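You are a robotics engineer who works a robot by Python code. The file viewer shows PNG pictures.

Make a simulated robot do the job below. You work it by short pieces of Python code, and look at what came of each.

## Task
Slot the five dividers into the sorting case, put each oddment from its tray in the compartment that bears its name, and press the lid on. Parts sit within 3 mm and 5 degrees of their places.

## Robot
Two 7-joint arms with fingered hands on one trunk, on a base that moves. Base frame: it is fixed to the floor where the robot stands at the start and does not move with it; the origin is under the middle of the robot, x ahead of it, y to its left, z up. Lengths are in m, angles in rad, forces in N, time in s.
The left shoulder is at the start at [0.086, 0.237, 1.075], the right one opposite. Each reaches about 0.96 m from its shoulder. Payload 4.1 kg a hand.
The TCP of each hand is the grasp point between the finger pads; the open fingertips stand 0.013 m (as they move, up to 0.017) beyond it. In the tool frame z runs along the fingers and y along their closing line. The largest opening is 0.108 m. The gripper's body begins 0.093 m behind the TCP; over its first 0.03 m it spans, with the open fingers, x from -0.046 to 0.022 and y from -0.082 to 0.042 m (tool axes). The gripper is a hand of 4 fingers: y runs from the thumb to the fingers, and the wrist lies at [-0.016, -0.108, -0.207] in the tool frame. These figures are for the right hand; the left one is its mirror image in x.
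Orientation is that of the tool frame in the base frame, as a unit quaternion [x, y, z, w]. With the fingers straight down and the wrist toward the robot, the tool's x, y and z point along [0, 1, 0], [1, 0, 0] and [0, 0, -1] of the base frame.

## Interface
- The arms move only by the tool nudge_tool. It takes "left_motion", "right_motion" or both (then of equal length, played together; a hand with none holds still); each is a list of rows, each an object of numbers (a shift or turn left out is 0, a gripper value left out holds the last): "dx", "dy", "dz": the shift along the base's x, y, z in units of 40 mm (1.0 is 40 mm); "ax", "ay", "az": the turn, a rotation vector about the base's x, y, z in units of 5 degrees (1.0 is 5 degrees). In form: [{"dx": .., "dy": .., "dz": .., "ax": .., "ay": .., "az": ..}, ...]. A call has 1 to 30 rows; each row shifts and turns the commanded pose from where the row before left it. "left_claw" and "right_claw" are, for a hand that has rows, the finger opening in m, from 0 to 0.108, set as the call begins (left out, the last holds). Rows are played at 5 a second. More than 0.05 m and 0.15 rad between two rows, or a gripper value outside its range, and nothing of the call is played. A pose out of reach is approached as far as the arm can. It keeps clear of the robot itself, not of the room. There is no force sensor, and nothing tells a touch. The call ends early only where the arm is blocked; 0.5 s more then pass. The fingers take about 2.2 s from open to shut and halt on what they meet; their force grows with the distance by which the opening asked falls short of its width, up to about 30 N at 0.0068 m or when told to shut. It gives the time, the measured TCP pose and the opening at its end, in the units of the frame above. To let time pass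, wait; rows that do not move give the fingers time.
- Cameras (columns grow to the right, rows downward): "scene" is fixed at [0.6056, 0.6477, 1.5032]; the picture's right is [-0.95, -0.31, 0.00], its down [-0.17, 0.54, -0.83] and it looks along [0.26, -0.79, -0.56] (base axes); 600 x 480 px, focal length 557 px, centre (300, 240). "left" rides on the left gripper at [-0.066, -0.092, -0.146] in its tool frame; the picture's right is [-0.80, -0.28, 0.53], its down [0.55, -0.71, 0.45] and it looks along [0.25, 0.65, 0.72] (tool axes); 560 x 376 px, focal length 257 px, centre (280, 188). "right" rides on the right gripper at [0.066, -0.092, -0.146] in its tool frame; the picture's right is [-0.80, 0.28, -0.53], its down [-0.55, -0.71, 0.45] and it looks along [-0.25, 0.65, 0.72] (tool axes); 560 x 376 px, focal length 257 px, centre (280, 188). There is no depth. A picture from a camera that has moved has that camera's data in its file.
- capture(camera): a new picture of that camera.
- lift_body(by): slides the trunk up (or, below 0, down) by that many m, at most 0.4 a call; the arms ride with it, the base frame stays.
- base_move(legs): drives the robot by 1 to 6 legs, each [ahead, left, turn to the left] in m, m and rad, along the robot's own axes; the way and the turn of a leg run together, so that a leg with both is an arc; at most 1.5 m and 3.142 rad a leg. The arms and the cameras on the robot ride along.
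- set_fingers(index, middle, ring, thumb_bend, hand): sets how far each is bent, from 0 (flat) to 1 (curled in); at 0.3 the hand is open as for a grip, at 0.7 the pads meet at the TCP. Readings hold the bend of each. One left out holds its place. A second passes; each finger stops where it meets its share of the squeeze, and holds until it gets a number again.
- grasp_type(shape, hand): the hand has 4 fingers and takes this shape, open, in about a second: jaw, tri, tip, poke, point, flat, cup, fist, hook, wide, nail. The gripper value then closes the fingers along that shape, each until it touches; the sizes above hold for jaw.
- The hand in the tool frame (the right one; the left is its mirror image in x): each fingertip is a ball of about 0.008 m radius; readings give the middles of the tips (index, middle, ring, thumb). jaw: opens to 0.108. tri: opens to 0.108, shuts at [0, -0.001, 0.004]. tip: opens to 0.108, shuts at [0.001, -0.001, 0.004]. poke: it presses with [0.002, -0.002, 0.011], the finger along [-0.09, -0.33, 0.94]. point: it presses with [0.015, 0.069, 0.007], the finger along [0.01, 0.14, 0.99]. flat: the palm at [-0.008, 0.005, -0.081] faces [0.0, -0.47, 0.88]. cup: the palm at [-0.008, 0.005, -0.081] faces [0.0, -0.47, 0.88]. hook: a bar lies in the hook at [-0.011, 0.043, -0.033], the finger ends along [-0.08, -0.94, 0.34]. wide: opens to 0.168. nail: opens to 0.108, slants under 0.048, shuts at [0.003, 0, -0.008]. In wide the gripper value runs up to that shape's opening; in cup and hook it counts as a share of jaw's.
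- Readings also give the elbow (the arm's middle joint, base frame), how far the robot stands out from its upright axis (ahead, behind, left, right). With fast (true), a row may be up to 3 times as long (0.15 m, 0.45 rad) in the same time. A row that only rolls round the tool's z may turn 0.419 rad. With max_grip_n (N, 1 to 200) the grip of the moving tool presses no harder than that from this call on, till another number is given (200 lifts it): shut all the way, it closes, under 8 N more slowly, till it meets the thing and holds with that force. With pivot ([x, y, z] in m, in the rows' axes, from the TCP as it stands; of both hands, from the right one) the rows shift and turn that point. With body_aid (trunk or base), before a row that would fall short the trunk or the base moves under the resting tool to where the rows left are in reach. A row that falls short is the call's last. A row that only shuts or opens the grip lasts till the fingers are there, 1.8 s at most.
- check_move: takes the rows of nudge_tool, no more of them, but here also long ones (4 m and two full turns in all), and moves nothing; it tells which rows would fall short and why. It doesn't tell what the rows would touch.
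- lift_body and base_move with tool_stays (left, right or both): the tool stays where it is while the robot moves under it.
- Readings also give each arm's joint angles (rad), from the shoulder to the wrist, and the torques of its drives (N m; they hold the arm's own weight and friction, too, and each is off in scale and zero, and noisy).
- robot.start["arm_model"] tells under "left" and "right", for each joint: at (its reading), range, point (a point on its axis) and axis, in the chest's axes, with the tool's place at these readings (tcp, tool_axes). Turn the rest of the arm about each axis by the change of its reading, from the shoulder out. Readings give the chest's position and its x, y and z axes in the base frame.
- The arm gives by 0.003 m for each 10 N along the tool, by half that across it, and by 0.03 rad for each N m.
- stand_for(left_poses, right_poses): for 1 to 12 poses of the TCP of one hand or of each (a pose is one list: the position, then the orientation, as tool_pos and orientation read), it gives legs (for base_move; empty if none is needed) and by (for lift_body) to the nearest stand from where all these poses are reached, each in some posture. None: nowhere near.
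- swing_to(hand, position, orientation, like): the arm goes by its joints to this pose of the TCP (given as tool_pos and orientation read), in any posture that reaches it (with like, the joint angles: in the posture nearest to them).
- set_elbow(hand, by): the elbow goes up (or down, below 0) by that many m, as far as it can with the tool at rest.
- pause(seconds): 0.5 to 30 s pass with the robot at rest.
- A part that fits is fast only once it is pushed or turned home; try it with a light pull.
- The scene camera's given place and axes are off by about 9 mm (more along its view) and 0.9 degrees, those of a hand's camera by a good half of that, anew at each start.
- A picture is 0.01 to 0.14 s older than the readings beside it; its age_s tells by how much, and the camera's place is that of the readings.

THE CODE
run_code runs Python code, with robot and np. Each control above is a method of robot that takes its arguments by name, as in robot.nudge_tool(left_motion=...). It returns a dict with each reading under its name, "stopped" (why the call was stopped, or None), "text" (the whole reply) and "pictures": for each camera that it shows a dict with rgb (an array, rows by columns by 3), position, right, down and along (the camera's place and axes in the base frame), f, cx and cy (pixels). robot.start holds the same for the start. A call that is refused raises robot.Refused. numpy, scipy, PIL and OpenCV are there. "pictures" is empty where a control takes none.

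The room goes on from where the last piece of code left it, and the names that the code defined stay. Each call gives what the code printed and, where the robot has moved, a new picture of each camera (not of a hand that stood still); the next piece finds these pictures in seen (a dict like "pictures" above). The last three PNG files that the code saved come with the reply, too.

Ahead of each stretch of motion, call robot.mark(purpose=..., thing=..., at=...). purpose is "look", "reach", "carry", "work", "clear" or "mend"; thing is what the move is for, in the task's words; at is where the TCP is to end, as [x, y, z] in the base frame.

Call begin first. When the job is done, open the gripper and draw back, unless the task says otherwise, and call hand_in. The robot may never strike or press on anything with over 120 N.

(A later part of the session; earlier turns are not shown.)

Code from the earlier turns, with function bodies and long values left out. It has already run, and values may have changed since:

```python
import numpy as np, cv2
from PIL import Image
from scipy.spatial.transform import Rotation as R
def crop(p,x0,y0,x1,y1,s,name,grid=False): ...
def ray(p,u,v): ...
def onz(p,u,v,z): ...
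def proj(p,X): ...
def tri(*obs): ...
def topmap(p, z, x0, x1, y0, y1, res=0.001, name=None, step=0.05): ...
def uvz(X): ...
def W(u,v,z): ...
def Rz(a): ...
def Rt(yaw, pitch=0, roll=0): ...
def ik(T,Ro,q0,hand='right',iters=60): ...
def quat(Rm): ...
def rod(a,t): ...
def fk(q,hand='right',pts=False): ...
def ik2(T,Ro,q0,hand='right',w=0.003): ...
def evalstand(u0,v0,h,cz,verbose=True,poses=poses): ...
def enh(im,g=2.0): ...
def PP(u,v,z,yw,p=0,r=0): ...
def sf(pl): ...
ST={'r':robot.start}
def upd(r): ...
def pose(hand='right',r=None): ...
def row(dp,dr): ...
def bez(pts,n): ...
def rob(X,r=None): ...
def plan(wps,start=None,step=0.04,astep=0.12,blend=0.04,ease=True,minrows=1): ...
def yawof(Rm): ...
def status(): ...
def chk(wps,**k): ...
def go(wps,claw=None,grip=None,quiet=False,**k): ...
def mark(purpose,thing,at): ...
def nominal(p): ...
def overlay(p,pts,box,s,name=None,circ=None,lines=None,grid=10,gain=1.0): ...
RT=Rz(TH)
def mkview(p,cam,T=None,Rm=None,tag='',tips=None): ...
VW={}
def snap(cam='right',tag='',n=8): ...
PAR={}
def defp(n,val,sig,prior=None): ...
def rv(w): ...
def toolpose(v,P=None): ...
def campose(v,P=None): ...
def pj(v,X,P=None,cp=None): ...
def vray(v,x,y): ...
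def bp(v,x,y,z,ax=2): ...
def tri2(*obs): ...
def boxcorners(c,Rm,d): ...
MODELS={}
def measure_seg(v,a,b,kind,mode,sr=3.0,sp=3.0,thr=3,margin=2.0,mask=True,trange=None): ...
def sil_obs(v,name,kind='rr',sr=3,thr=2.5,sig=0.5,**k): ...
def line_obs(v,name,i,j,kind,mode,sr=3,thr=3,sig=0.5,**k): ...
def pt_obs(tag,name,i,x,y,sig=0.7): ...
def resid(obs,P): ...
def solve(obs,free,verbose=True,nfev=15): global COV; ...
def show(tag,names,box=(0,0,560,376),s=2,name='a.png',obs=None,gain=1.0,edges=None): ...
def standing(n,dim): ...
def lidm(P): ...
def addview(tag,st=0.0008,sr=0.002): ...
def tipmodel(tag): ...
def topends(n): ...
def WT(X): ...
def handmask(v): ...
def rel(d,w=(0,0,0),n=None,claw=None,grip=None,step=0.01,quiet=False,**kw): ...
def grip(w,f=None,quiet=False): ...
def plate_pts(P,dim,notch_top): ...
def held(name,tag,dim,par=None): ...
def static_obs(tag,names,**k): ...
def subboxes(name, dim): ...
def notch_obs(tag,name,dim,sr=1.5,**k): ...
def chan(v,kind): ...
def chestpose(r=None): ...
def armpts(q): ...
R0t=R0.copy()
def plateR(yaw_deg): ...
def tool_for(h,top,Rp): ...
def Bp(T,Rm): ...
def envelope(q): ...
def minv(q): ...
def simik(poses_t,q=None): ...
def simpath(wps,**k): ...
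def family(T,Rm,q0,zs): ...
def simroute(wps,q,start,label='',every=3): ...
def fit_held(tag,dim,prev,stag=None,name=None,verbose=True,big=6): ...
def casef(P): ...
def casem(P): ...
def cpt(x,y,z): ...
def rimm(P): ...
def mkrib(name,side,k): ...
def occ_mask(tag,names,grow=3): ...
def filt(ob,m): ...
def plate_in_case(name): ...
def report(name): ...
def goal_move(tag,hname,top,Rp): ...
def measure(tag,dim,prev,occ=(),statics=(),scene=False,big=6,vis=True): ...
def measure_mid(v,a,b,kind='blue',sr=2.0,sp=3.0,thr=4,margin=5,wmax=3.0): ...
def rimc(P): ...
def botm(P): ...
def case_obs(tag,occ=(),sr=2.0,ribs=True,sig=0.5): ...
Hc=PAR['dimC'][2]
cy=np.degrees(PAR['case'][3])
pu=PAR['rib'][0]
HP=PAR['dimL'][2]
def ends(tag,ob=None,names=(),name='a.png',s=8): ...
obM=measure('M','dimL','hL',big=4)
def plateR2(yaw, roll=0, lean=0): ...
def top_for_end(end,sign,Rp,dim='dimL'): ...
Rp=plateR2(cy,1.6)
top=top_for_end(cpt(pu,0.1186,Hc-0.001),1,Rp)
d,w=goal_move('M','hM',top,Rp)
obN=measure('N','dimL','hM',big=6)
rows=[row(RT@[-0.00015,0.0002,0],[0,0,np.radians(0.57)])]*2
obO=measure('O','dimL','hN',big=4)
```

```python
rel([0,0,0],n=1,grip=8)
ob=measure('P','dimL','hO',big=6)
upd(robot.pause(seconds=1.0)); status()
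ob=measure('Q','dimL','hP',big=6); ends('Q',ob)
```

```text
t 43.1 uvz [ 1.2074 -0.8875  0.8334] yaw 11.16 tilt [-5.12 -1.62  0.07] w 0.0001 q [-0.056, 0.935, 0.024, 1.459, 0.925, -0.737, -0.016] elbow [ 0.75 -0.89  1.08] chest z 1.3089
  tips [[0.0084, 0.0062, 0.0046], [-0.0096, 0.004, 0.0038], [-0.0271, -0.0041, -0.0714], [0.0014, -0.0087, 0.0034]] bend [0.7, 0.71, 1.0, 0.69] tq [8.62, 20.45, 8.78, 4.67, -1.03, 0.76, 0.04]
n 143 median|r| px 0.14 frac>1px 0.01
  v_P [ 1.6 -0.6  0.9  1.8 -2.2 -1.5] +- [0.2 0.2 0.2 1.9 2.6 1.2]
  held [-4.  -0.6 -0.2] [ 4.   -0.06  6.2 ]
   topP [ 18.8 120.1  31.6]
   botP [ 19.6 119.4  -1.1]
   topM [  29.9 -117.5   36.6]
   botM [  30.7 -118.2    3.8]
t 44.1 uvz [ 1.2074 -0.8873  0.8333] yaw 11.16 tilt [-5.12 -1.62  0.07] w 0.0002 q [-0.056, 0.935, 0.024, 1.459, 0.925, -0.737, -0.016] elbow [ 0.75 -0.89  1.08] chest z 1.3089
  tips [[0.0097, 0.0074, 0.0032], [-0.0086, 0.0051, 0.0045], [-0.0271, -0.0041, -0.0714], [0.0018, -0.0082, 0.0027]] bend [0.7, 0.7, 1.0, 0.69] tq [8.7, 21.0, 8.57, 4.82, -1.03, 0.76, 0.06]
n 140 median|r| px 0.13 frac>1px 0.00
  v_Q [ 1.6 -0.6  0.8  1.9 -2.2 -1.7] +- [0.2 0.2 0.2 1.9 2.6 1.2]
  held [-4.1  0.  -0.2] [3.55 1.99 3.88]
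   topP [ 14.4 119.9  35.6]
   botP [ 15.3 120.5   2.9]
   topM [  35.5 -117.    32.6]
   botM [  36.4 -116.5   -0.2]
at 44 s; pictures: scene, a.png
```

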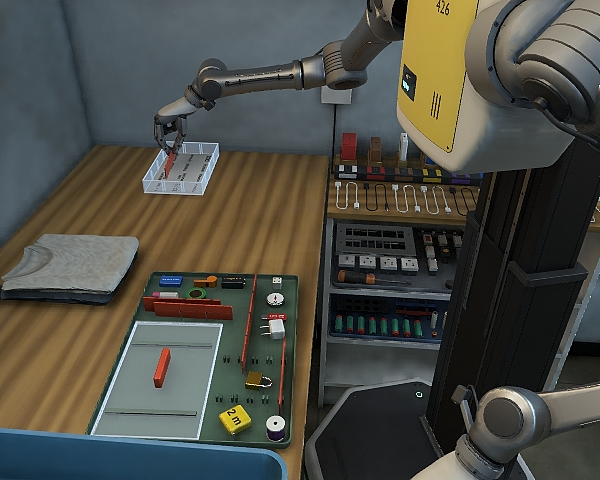

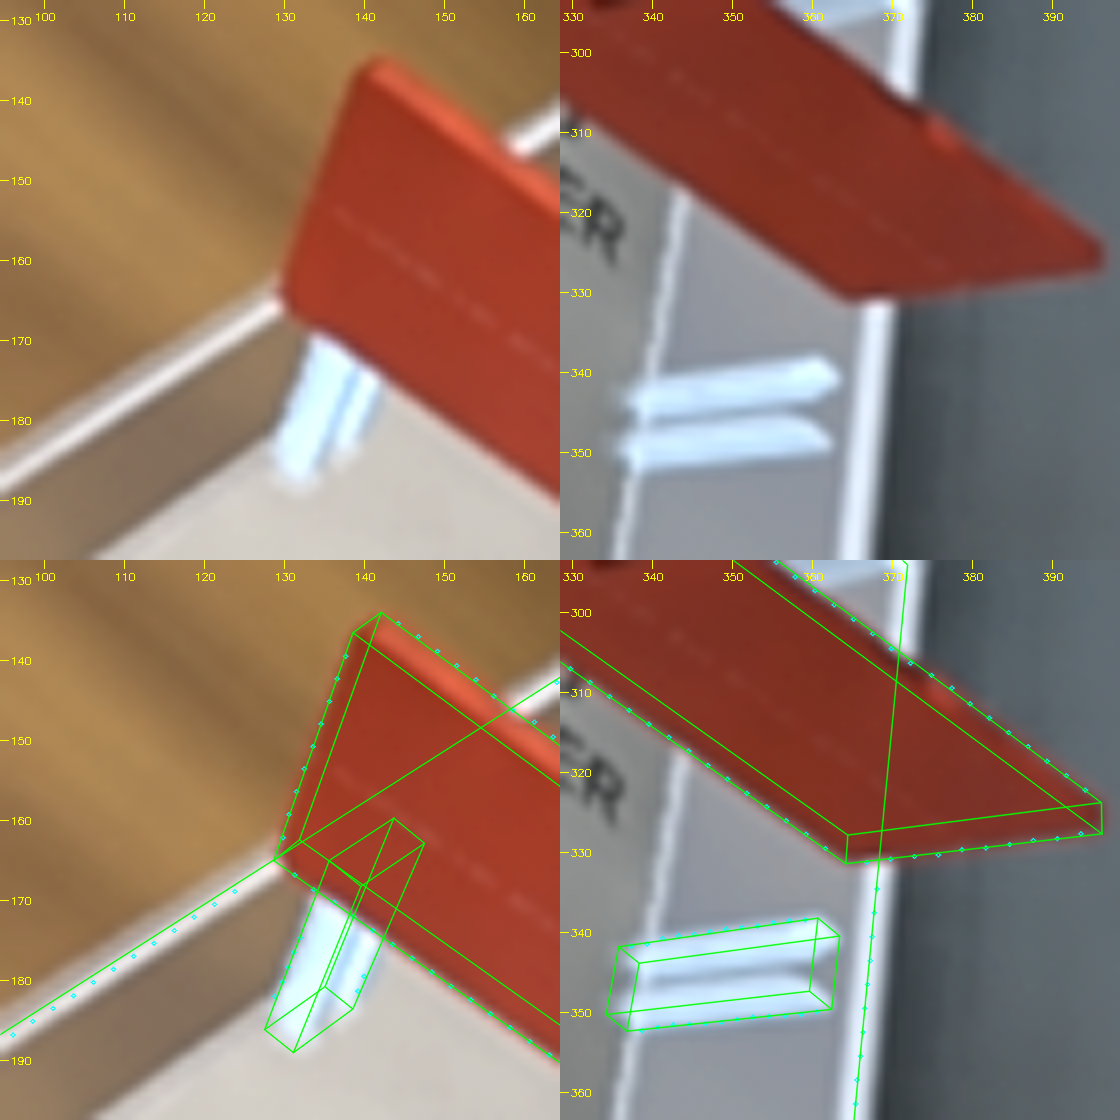

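```python
upd(robot.pause(seconds=1.0)); status()
ob=measure('R','dimL','hQ',big=6)
```

```text
t 45.1 uvz [ 1.2074 -0.8874  0.8334] yaw 11.16 tilt [-5.12 -1.62  0.07] w 0.0001 q [-0.056, 0.935, 0.024, 1.459, 0.925, -0.737, -0.016] elbow [ 0.75 -0.89  1.08] chest z 1.3089
  tips [[0.0097, 0.0074, 0.0032], [-0.0086, 0.0051, 0.0045], [-0.0271, -0.0041, -0.0714], [0.0018, -0.0082, 0.0027]] bend [0.7, 0.7, 1.0, 0.69] tq [8.46, 20.63, 8.7, 4.55, -1.01, 0.82, -0.03]
n 146 median|r| px 0.14 frac>1px 0.00
  v_R [ 1.6 -0.6  0.8  2.  -2.3 -1.4] +- [0.2 0.2 0.2 1.9 2.6 1.2]
  held [-4.1 -0.  -0.1] [3.78 0.7  4.39]
   topP [ 15.5 120.   33. ]
   botP [ 16.4 119.8   0.2]
   topM [  34.2 -117.1   35.1]
   botM [  35.1 -117.3    2.4]
at 45 s; pictures: scene
```

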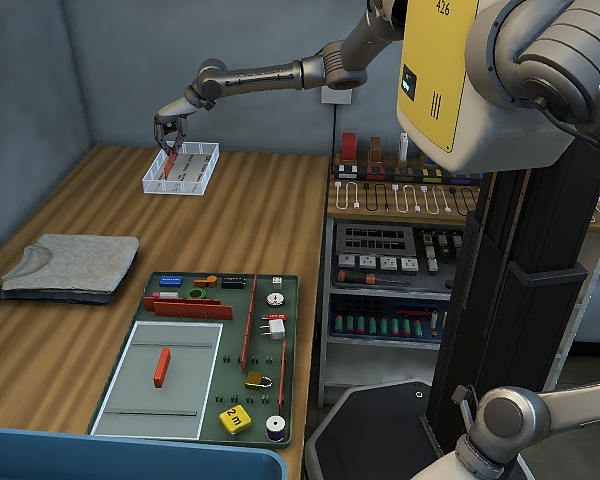

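```python
def diffim(a,b,box,s=3):
    A=chan(VW[a],'red');B=chan(VW[b],'red'); d=np.clip(128+2*(B-A),0,255).astype(np.uint8)
    return crop(np.dstack([d]*3),*box,s,'t.jpg',20)
Image.fromarray(diffim('Q','R',(110,120,420,360),4)).save('a.png'); ends('R',ob,name='b.png')
```

```text
at 45 s; pictures: a.png, b.png
```

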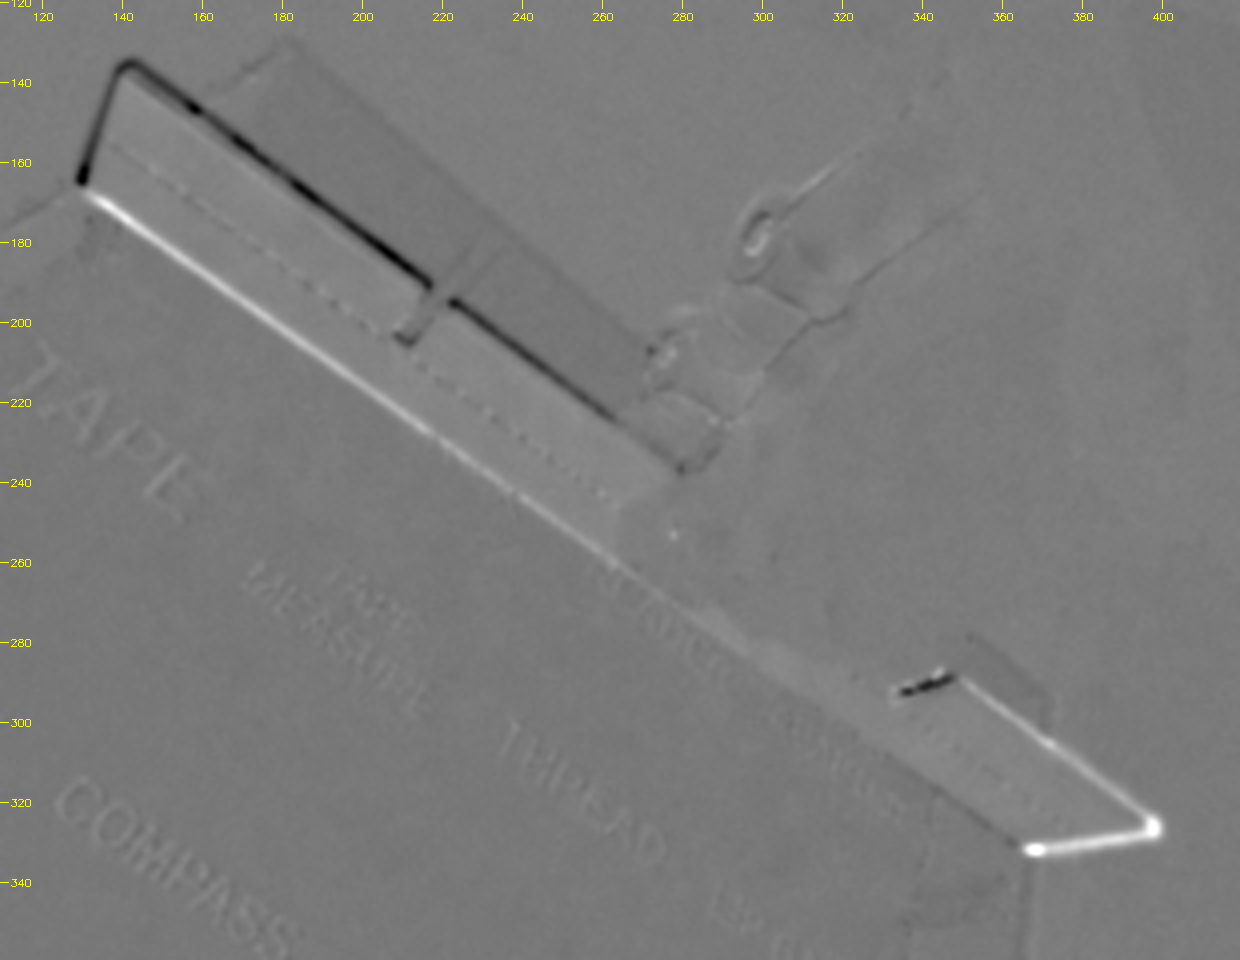

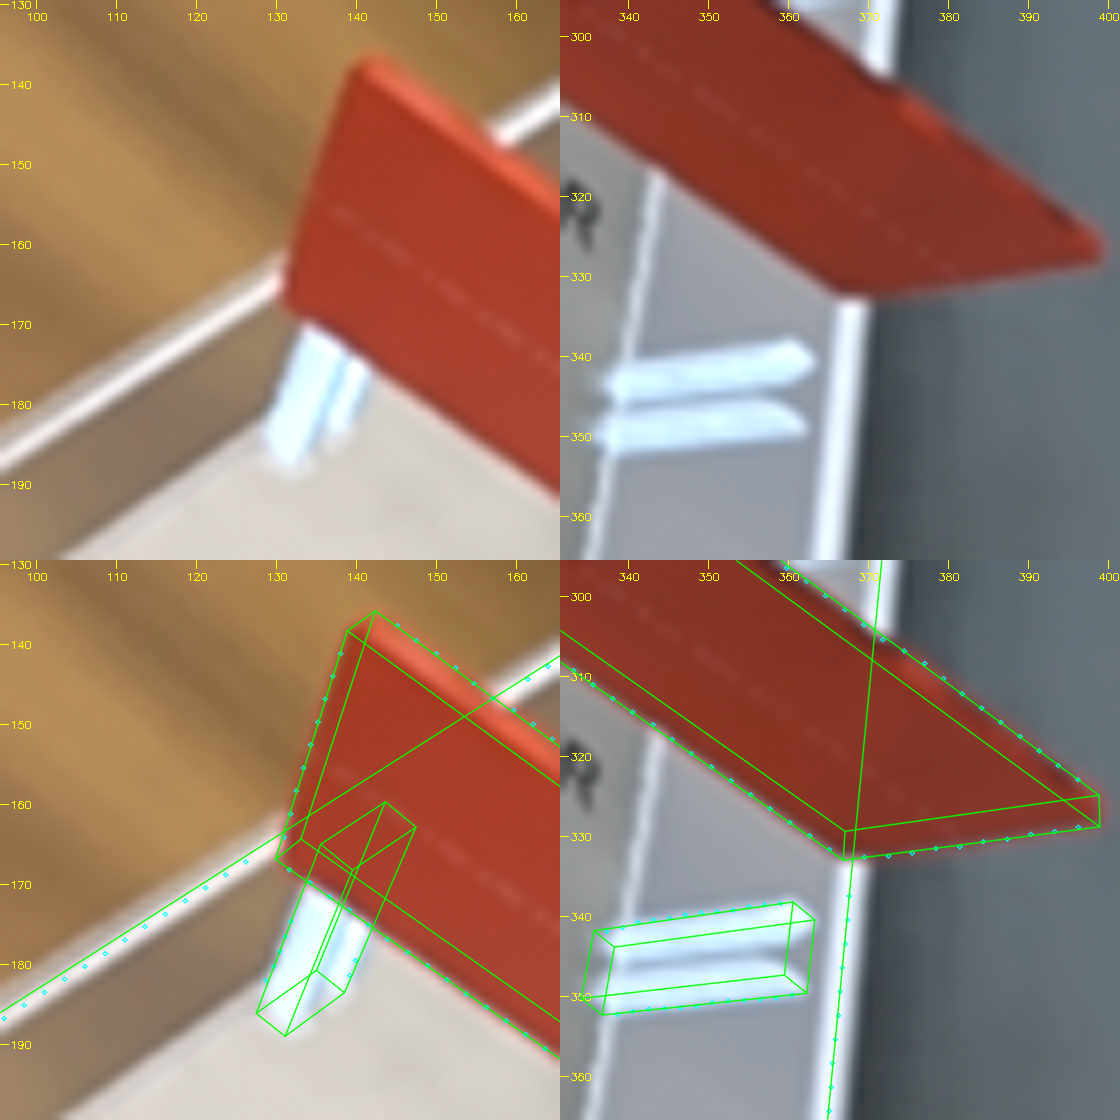

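```python
Rp=plateR2(cy,1.8); top=top_for_end(cpt(pu,0.1183,Hc+0.0005),1,Rp); d,w=goal_move('R','hR',top,Rp); print(d,np.degrees(w))
rows=[row(RT@[0,0,d[2]*0.7],RT@(w*0.2))]+[row(RT@[d[0]/2,d[1]/2,d[2]*0.15],RT@(w*0.4))]*2
upd(robot.nudge_tool(right_motion=rows)); status()
ob=measure('S','dimL','hR',big=6)
e=plate_in_case('hS')
if abs(e['botP'][0]-pu)<0.003 and e['botP'][2]>-0.003:
    Rp=plateR2(cy,1.8); top=top_for_end(cpt(pu,0.1185,Hc-0.0075),1,Rp); d,w=goal_move('S','hS',top,Rp); print(d,np.degrees(w))
    rows=[row(RT@[d[0],d[1],-0.0005],RT@w)]+[row([0,0,(d[2]+0.0005)/2],[0,0,0])]*2
    upd(robot.nudge_tool(right_motion=rows)); status()
    ob=measure('T','dimL','hS',big=6); ends('T',ob)
else: ends('S',ob)
```

```text
[ 0.0003 -0.001   0.0028] [-1.3898  1.426  -4.5408]
t 46.3 uvz [ 1.2067 -0.8885  0.8368] yaw 6.72 tilt [-3.46 -2.76  0.08] w 0.0001 q [-0.047, 0.913, 0.031, 1.478, 0.798, -0.794, 0.112] elbow [ 0.75 -0.89  1.07] chest z 1.3089
  tips [[0.0097, 0.0074, 0.0032], [-0.0086, 0.0051, 0.0045], [-0.0271, -0.0041, -0.0714], [0.0018, -0.0082, 0.0027]] bend [0.7, 0.7, 1.0, 0.69] tq [8.5, 20.99, 8.59, 4.93, -0.99, 0.68, -0.03]
n 148 median|r| px 0.10 frac>1px 0.01
  v_S [ 1.1 -0.1  1.6  2.8 -0.9 -0.2] +- [0.2 0.1 0.2 1.6 2.6 0.9]
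  held [-4.  0. -0.] [3.84 0.55 4.37]
   topP [ 24.5 118.6  33.5]
   botP [ 24.4 117.5   0.8]
   topM [  25.2 -119.1   41.4]
   botM [  25.1 -120.2    8.6]
[ 0.0001  0.0009 -0.0085] [ 0.0921 -0.1597 -0.1602]
t 47.4 uvz [ 1.2075 -0.8877  0.8288] yaw 6.21 tilt [-3.34 -2.55  0.07] w 0.0001 q [-0.038, 0.897, 0.024, 1.459, 0.782, -0.784, 0.113] elbow [ 0.75 -0.88  1.07] chest z 1.3089
  tips [[0.0097, 0.0074, 0.0032], [-0.0086, 0.0051, 0.0045], [-0.0271, -0.0041, -0.0714], [0.0018, -0.0082, 0.0027]] bend [0.7, 0.7, 1.0, 0.69] tq [9.1, 19.46, 8.37, 5.0, -1.08, 0.65, 0.02]
n 146 median|r| px 0.10 frac>1px 0.01
  v_T [ 2.3 -0.   0.7  3.2  0.3 -0.2] +- [0.1 0.1 0.2 1.5 2.6 0.8]
  held [-4.1  0.  -0. ] [3.98 0.67 4.3 ]
   topP [ 26.  119.7  24.9]
   botP [ 25.7 118.8  -7.9]
   topM [  25.1 -118.1   31.7]
   botM [  24.9 -119.    -1. ]
at 47 s; pictures: scene, right, a.png
```

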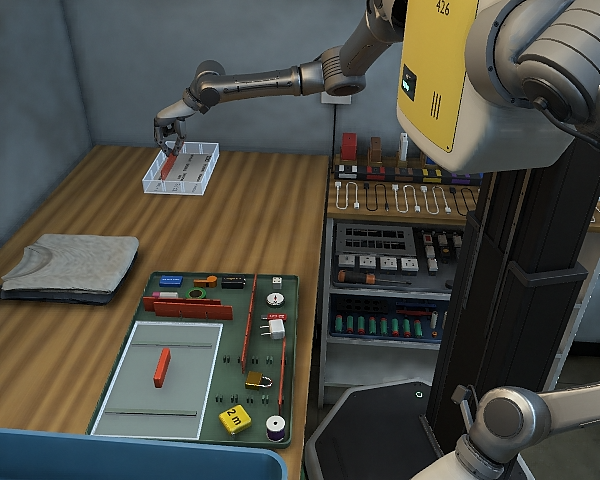

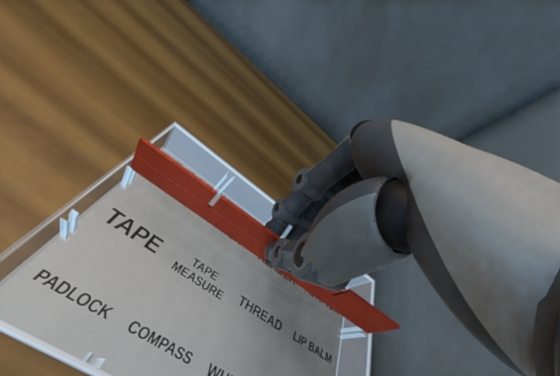

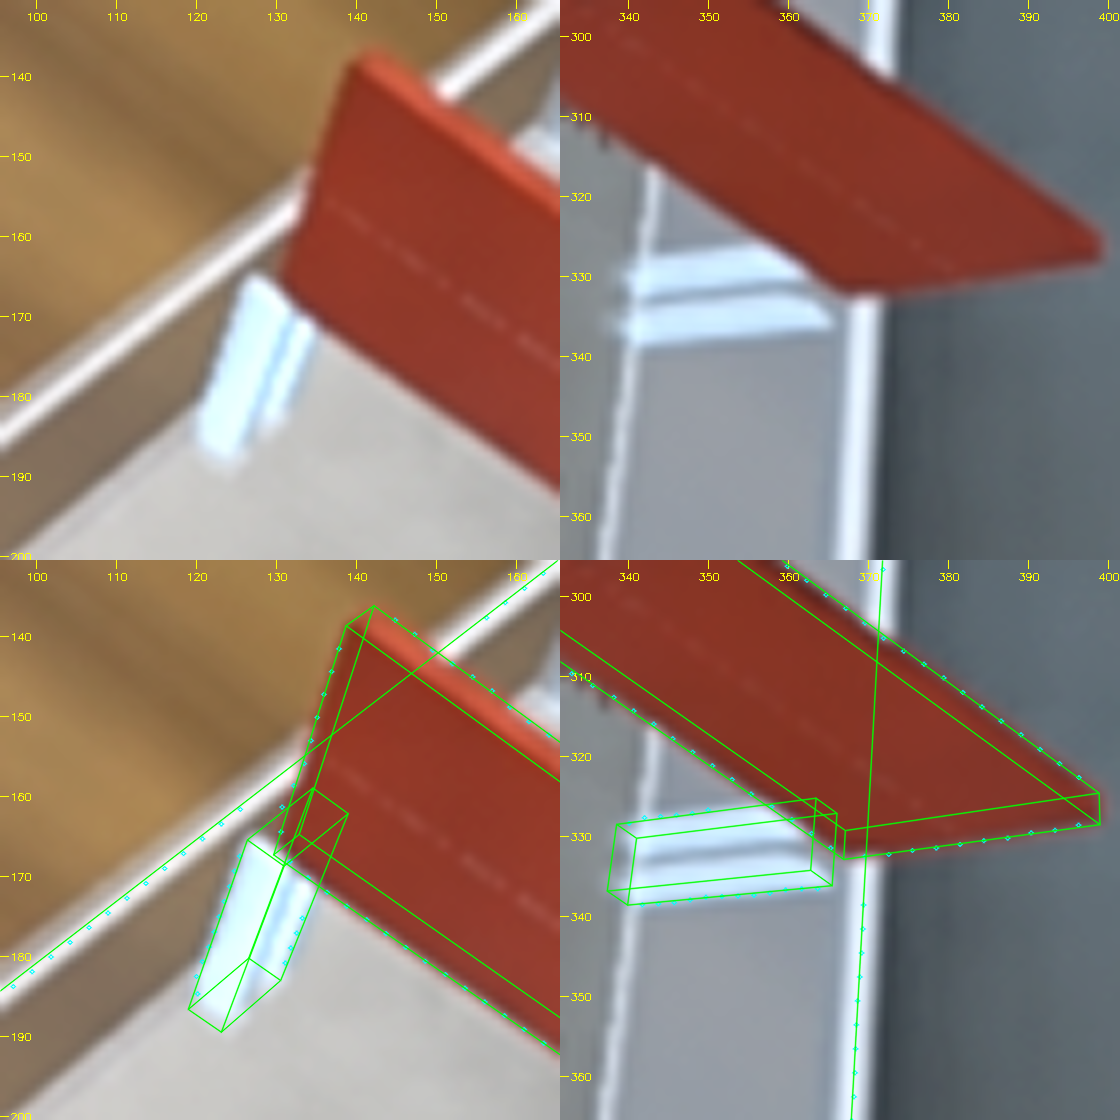

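```python
d,w=goal_move('T','hT',cpt(pu,0,Hc+HP-0.017),plateR(cy)); print(d,np.degrees(w))
rel(d,w,n=4)
ob=measure('U','dimL','hT',big=4); ends('U',ob)
```

```text
[-0.0006 -0.0008 -0.0124] [ 1.6626 -0.3904  0.2159]
t 48.7 uvz [ 1.2069 -0.8889  0.8161] yaw 6.66 tilt [-3.9  -0.78  0.03] w 0.0001 q [-0.038, 0.892, 0.021, 1.422, 0.843, -0.742, 0.068] elbow [ 0.75 -0.88  1.07] chest z 1.3089
  tips [[0.0097, 0.0074, 0.0032], [-0.0086, 0.0051, 0.0045], [-0.0271, -0.0041, -0.0714], [0.0018, -0.0082, 0.0027]] bend [0.7, 0.7, 1.0, 0.69] tq [8.69, 20.55, 8.01, 5.34, -1.11, 0.63, 0.03]
n 143 median|r| px 0.08 frac>1px 0.00
  v_U [ 1.5 -0.3  1.1  2.4  0.6 -2.4] +- [0.1 0.1 0.1 1.5 2.6 0.9]
  held [-4.2 -0.1  0.2] [2.27 0.42 4.41]
   topP [ 24.4 118.8  16. ]
   botP [ 25.4 118.9 -16.8]
   topM [  24.6 -119.1   15.9]
   botM [  25.5 -119.   -16.9]
at 49 s; pictures: scene, right, a.png
```

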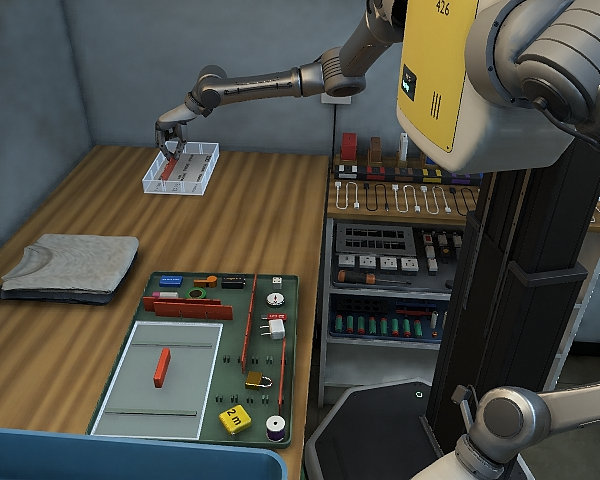

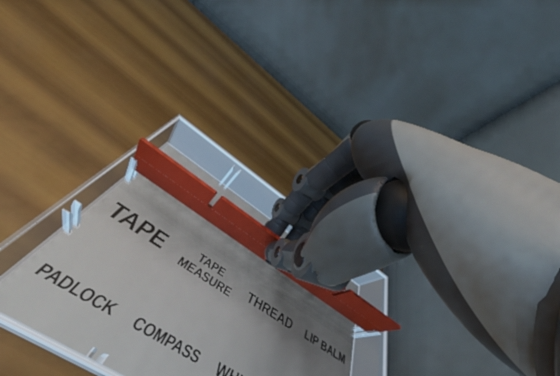

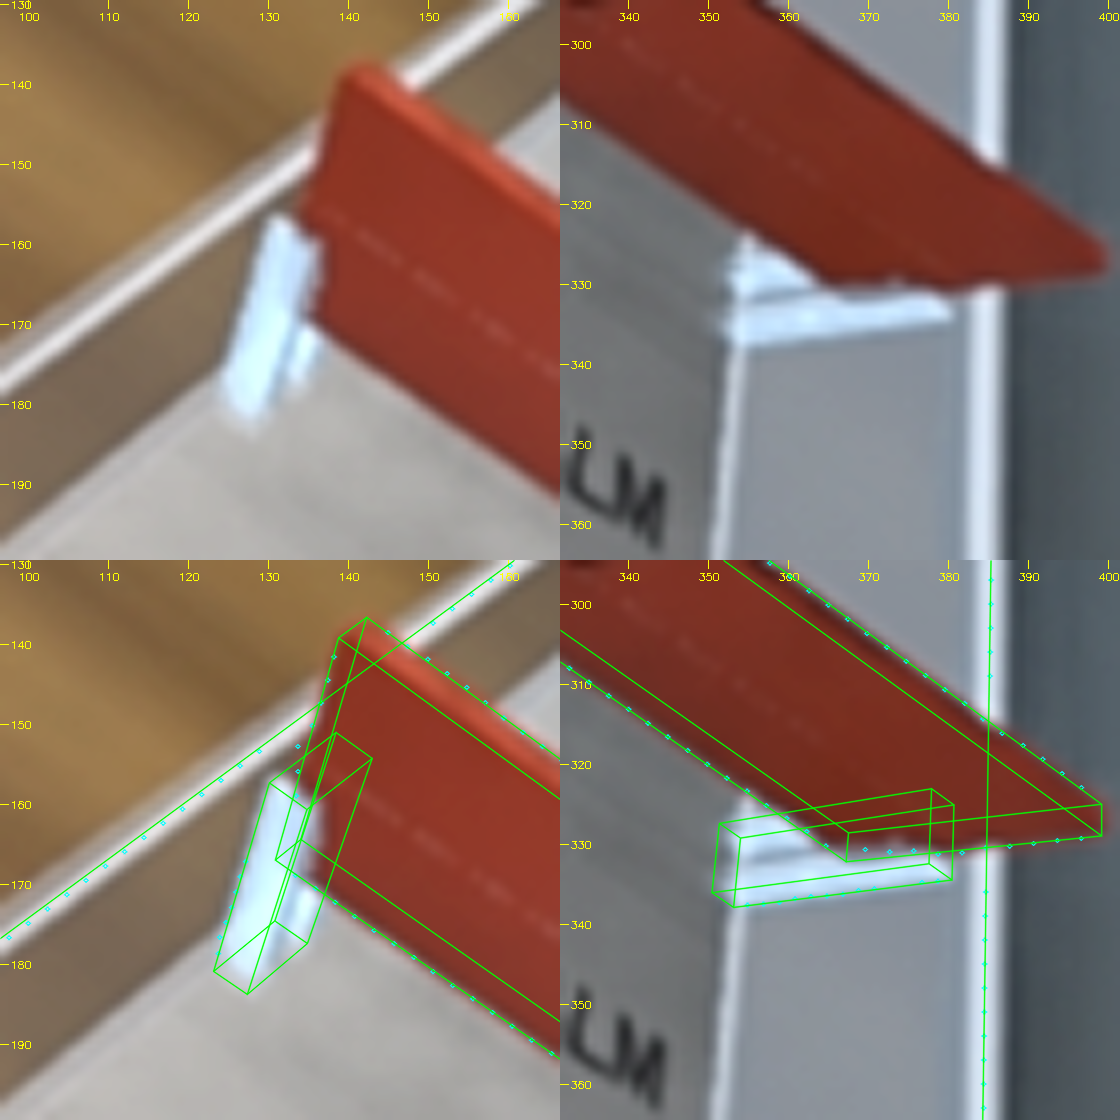

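```python
mark('work','first long divider',WT(cpt(pu,0.004,Hc-0.004)))
rel([0,0,-0.0205],step=0.006)
ob=measure('V','dimL','hU',big=3); ends('V',ob)
```

```text
t 50.0 uvz [ 1.2072 -0.8891  0.7972] yaw 6.67 tilt [-4.06 -0.8   0.03] w 0.0001 q [-0.021, 0.871, 0.002, 1.372, 0.845, -0.707, 0.038] elbow [ 0.75 -0.87  1.07] chest z 1.309
  tips [[0.0097, 0.0074, 0.0032], [-0.0086, 0.0051, 0.0045], [-0.0271, -0.0041, -0.0714], [0.0018, -0.0082, 0.0027]] bend [0.7, 0.71, 1.0, 0.69] tq [7.39, 18.24, 6.27, 4.03, -0.85, 0.29, -0.02]
n 182 median|r| px 0.11 frac>1px 0.01
  v_V [ 2.3  0.3  1.9  1.8  2.2 -2.8] +- [0.1 0.1 0.1 1.4 2.3 1.1]
  held [-4.2  0.3  0. ] [3.51 0.57 4.44]
   topP [ 25.3 119.3  -2.1]
   botP [ 25.5 119.3 -34.9]
   topM [  25.  -118.6   -2.5]
   botM [  25.2 -118.5  -35.2]
at 50 s; pictures: scene, right, a.png
```

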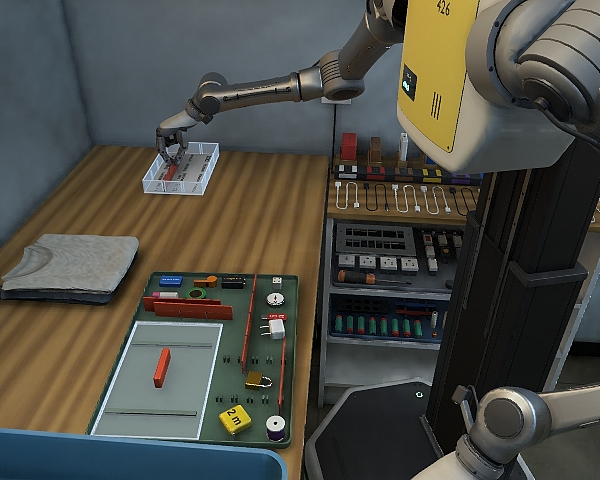

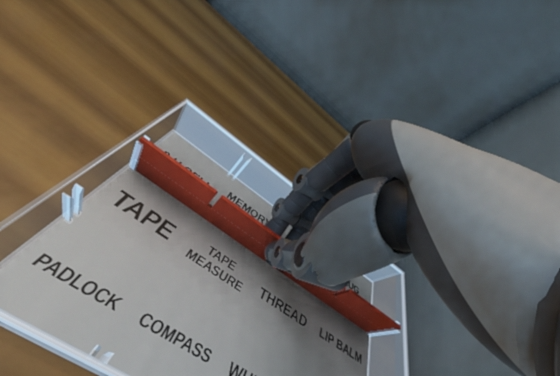

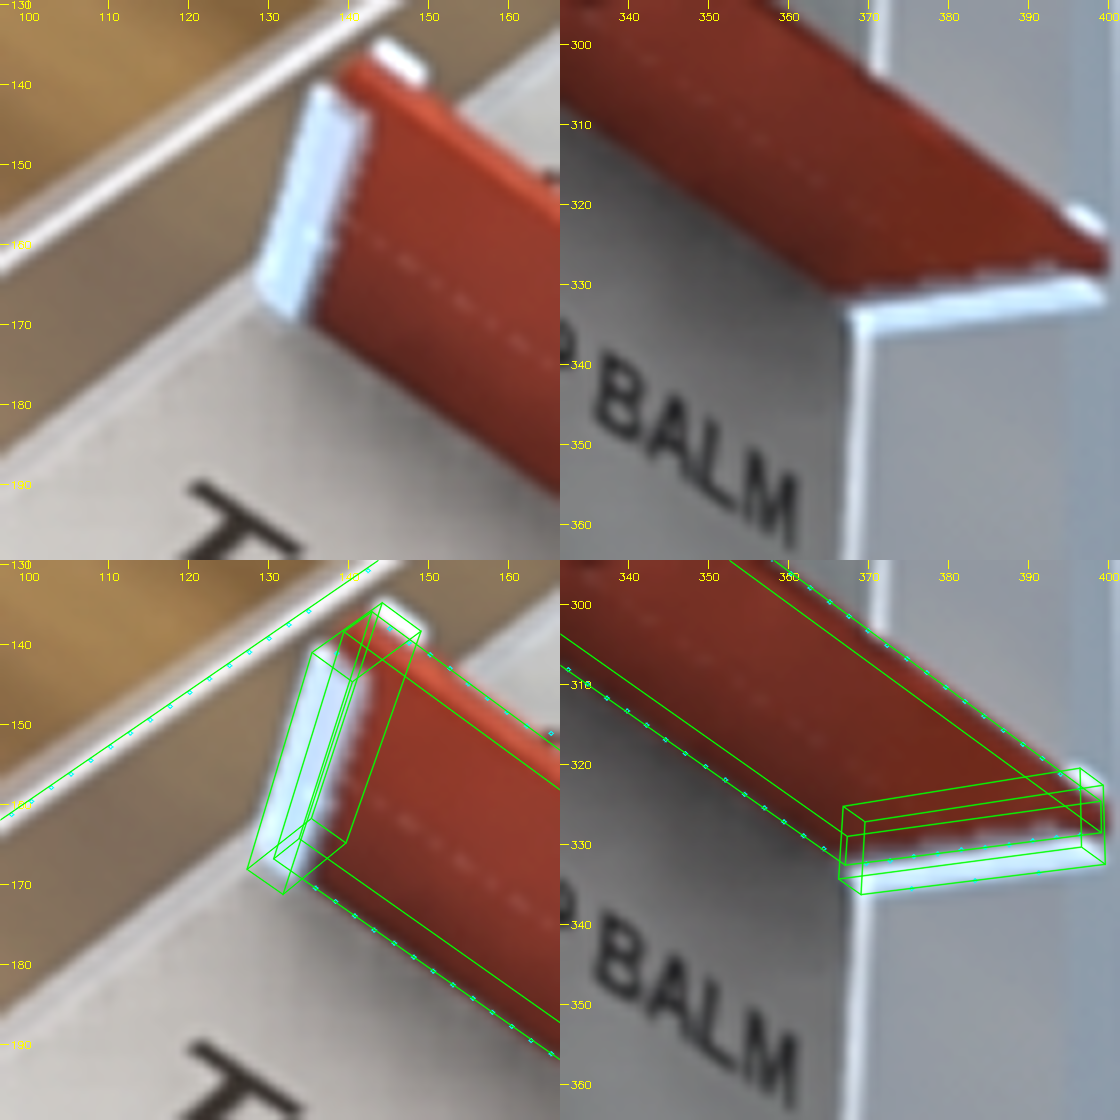

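```python
def seated(name,dim,val):
    # plate standing in the case: params x,y,ztop (case frame, z from rim), yaw, lean, roll
    defp(name,val,[.0007,.0007,.001,.004,.02,.005])
    def f(P):
        c,Rm=casef(P); x,y,z,yw,ln,rl=P[name]; Rp=Rz(yw)@R0t@rod([0,1,0],rl)@rod([1,0,0],ln)
        return c+(plate_pts(P,dim,True)@Rp.T+[x,y,P['dimC'][2]+z])@Rm.T
    MODELS[name]=f
seated('DB','dimL',[pu,0,-0.0023,0,0,0])
mark('clear','first long divider',WT(cpt(pu,0.004,Hc+0.05)))
grip(0.012,quiet=True)
u,v,yaw,_=PAR['L1']; ztop=PAR['trayz'][0]+HP
hwant=np.array([-0.004,-0.0003,-0.003,np.radians(3.7),0,np.radians(4.4)])
Tg,Rg=tool_for(hwant,[u,v,ztop],plateR(np.degrees(yaw)-90)); print(Tg)
T,Rm=pose()
wps=[(T+[0,0,0.07],Rm),Bp(Tg+[0.02,-0.04,0.07],Rg),Bp(Tg+[0,0,0.03],Rg)]
simroute(wps,ST['r']['right_joint angles'],pose()); chk(wps)
```

```text
[ 0.896  -0.2884  0.7945]
 end q [-0.17 -0.02 -0.9   1.94 -0.71 -1.43  0.92] elbow end [ 0.59 -0.58  0.93] elbow vmin -0.892 zmin 0.93 zmax 1.08 env -0.987 margin 0.25 j4 err 0.000
22 every row is in reach
at 52 s; pictures: scene, right
```

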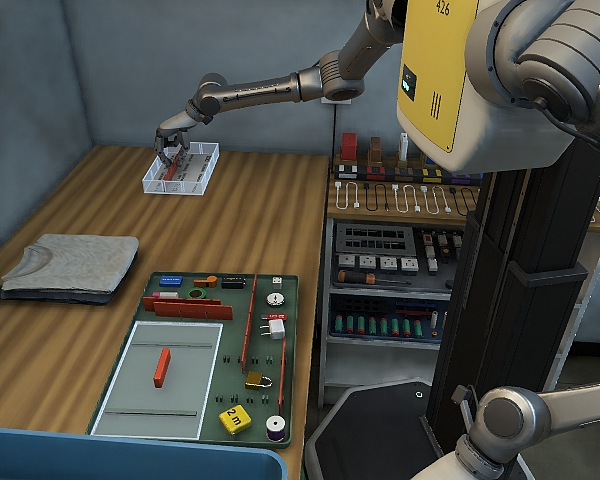

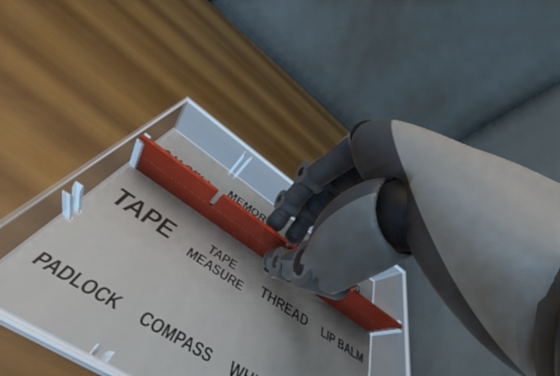

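```python
mark('reach','second long divider',WT(Tg))
go(wps,claw=0.018)
def locate(tag,names,free=(),sr=(4,2.5,2),scene=False,occ=()):
    snap('right',tag); addview(tag,0.001,0.003)
    for it,s in enumerate(sr):
        ob=static_obs(tag,names,sr=s)
        if it>0:
            for n in names:
                if n in('L1','L2'): ob+=notch_obs(tag,n,'dimL')
                elif n in ('S1','S2','S3'): ob+=notch_obs(tag,n,'dimS')
        if occ: ob=filt(ob,occ_mask(tag,occ))
        solve(ob,['v_'+tag]+list(free),verbose=it==len(sr)-1,nfev=5)
    return ob
ob=locate('W',['L1','S1'])
T,Rm=toolpose(VW['W']); print(T,(MODELS['L1e'](PAR)-T)@Rm,Tg-T)
show('W',['L1','S1','S2','S3','lid'],name='a.png',obs=ob);
```

```text
t 57.1 uvz [ 0.8962 -0.2902  0.8248] yaw 7.64 tilt [-4.14 -0.36  0.01] w 0.0174 q [-0.04, 0.117, -1.028, 1.965, -0.632, -1.545, 1.105] elbow [ 0.65 -0.62  0.93] chest z 1.3095
  tips [[0.0101, 0.0173, 0.0034], [-0.0099, 0.0161, 0.0038], [-0.0274, -0.0079, -0.0597], [0.0002, -0.0165, 0.0025]] bend [0.63, 0.63, 0.95, 0.64] tq [4.4, -3.37, 0.19, 7.86, -1.51, 0.17, -0.08]
  err mm [ 0.2 -1.8  0.3] deg [-0.15 -0.47 -0.41]
n 278 median|r| px 0.16 frac>1px 0.04
  v_W [ 0.6  0.  -0.   0.2 -4.3 -0.2] +- [0.1 0.1 0.3 2.3 2.1 0.7]
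[ 0.8966 -0.29    0.825 ] [[-0.1208 -0.0113  0.0277]
 [ 0.1166  0.0053  0.0272]] [-0.0006  0.0016 -0.0306]
at 57 s; pictures: scene, right, a.png
```

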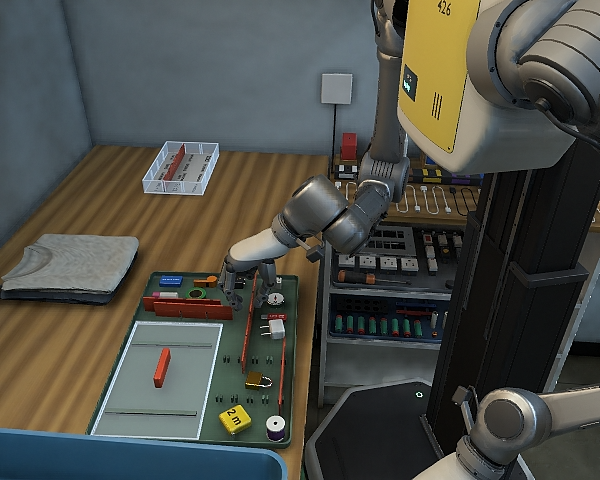

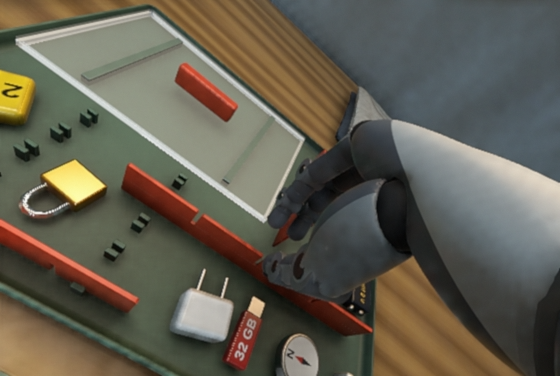

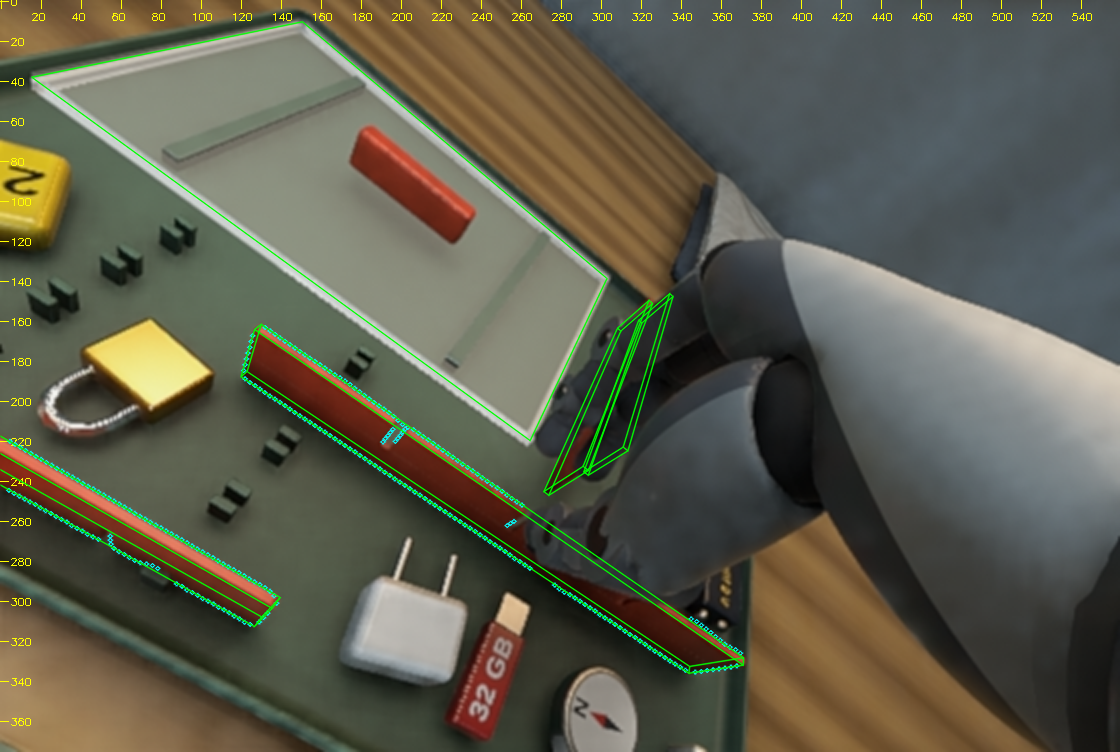

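```python
d=Tg-T; w=R.from_matrix(Rg@Rm.T).as_rotvec()
rel(d,w,n=4,claw=0.011,quiet=True)
grip(0.0,8)
mark('carry','second long divider',WT(cpt(-pu,0.004,Hc-0.005)))
upd(robot.nudge_tool(right_motion=[row([0,0,z],[0,0,0]) for z in (0.005,0.009,0.014,0.018,0.014)])); status()
snap('right','X'); addview('X'); obX=fit_held('X','dimL',hwant,big=8)
show('X',['hX'],(60,90,440,376),3,'a.png',obX);
```

```text
t 59.3 uvz [ 0.8967 -0.2876  0.7958] yaw 8.20 tilt [-3.53 -0.1   0.  ] w 0.0009 q [-0.044, 0.138, -1.033, 1.892, -0.616, -1.468, 1.161] elbow [ 0.65 -0.62  0.93] chest z 1.3094
  tips [[0.0089, 0.0055, 0.0042], [-0.0102, 0.0068, 0.0044], [-0.0274, -0.0085, -0.0612], [0.0004, -0.0086, 0.003]] bend [0.7, 0.7, 0.96, 0.69] tq [4.54, -3.68, -0.07, 7.94, -1.75, 0.3, 0.05]
t 60.8 uvz [ 0.8954 -0.2888  0.8529] yaw 8.20 tilt [-3.56  0.06 -0.  ] w 0.0 q [-0.014, 0.101, -1.026, 2.039, -0.609, -1.627, 1.051] elbow [ 0.66 -0.6   0.93] chest z 1.3095
  tips [[0.0089, 0.0055, 0.0042], [-0.0092, 0.0069, 0.0042], [-0.0276, -0.0043, -0.0708], [0.001, -0.0084, 0.0029]] bend [0.7, 0.7, 1.0, 0.7] tq [5.69, -4.89, 0.09, 7.36, -1.47, 0.36, 0.03]
n 157 median|r| px 0.07 frac>1px 0.00
  hX [ -3.4   1.   -3.9  62.7 -27.6 -30.7] +- [0.1 0.2 0.3 6.2 2.8 1.2]
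  deg [ 3.59 -1.58 -1.76]
at 61 s; pictures: scene, right, a.png
```

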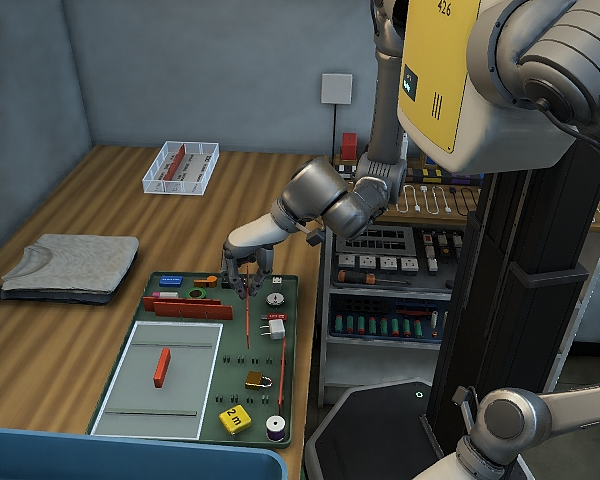

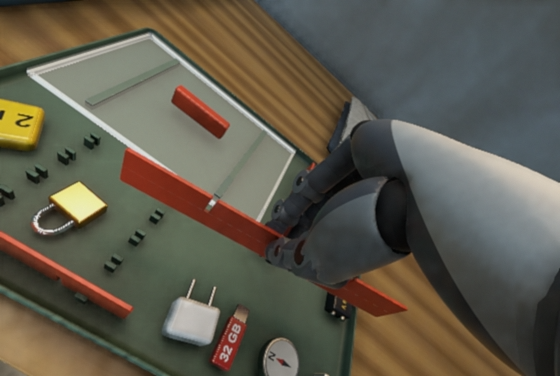

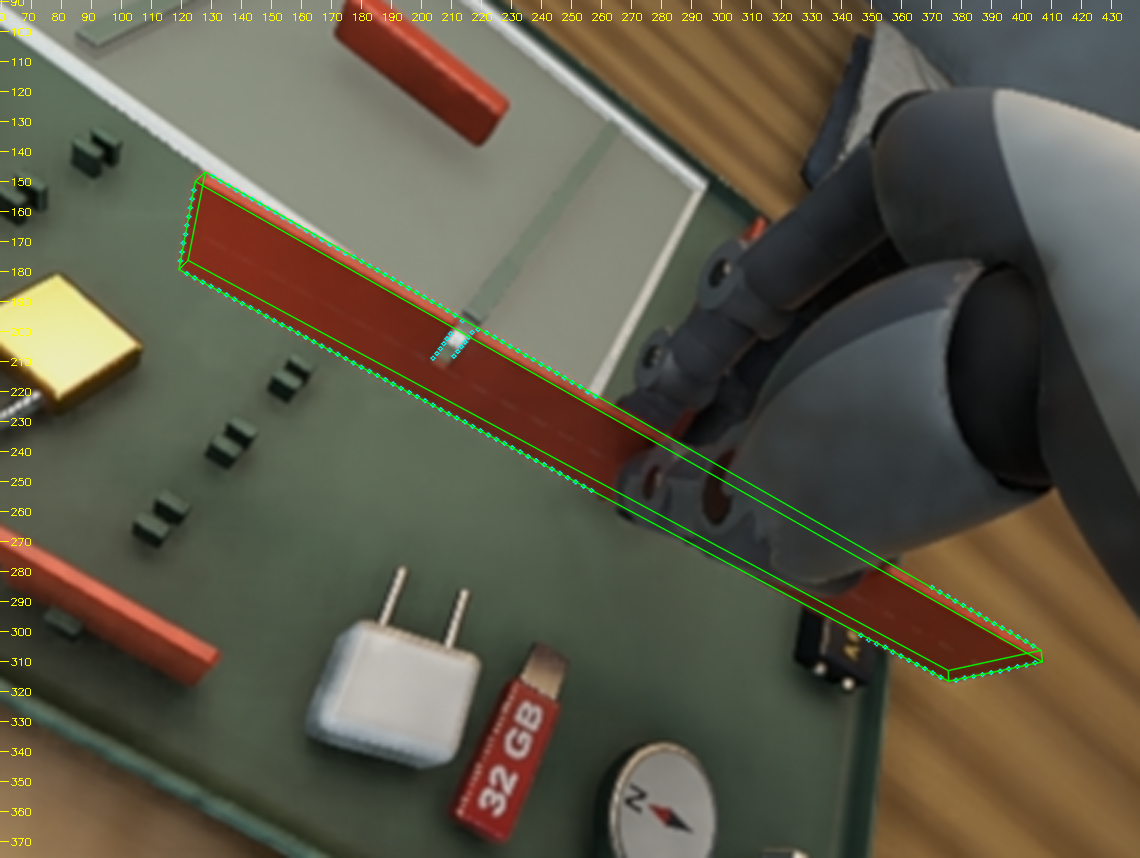

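```python
def safe(wps,vmin=-0.912,zmax=1.16,envmin=-1.025,**k):
    rows,ps=plan(wps,**k); qs=simik([(RT.T@p,RT.T@r) for p,r in ps[1:]])
    E=np.array([armpts(x)[2][3] for x in qs]); mv=min(min(minv(x).values()) for x in qs); out=E[E[:,1]<-0.85]
    ok=E[:,1].min()>vmin and (len(out)==0 or out[:,2].max()<zmax) and mv>envmin
    print('  sim elbow vmin %.3f zmax %.2f zmin %.2f env %.3f end'%(E[:,1].min(),E[:,2].max(),E[:,2].min(),mv),E[-1].round(2),qs[-1].round(2),'OK' if ok else 'UNSAFE')
    return ok
Rp=plateR2(cy,1.8); top=top_for_end(cpt(-pu,0.1183,Hc+0.008),1,Rp); Tg,Rg=tool_for(PAR['hX'],top,Rp)
wps=[Bp(Tg+[-0.03,0.06,0.025],Rg),Bp(Tg,Rg)]
safe(wps); chk(wps)
```

```text
sim elbow vmin -0.935 zmax 1.14 zmin 0.93 env -1.010 end [ 0.71 -0.93  1.14] [-0.21  1.13 -0.19  1.61  0.68 -0.58  0.63] UNSAFE
19 every row is in reach
at 61 s; pictures: scene
```

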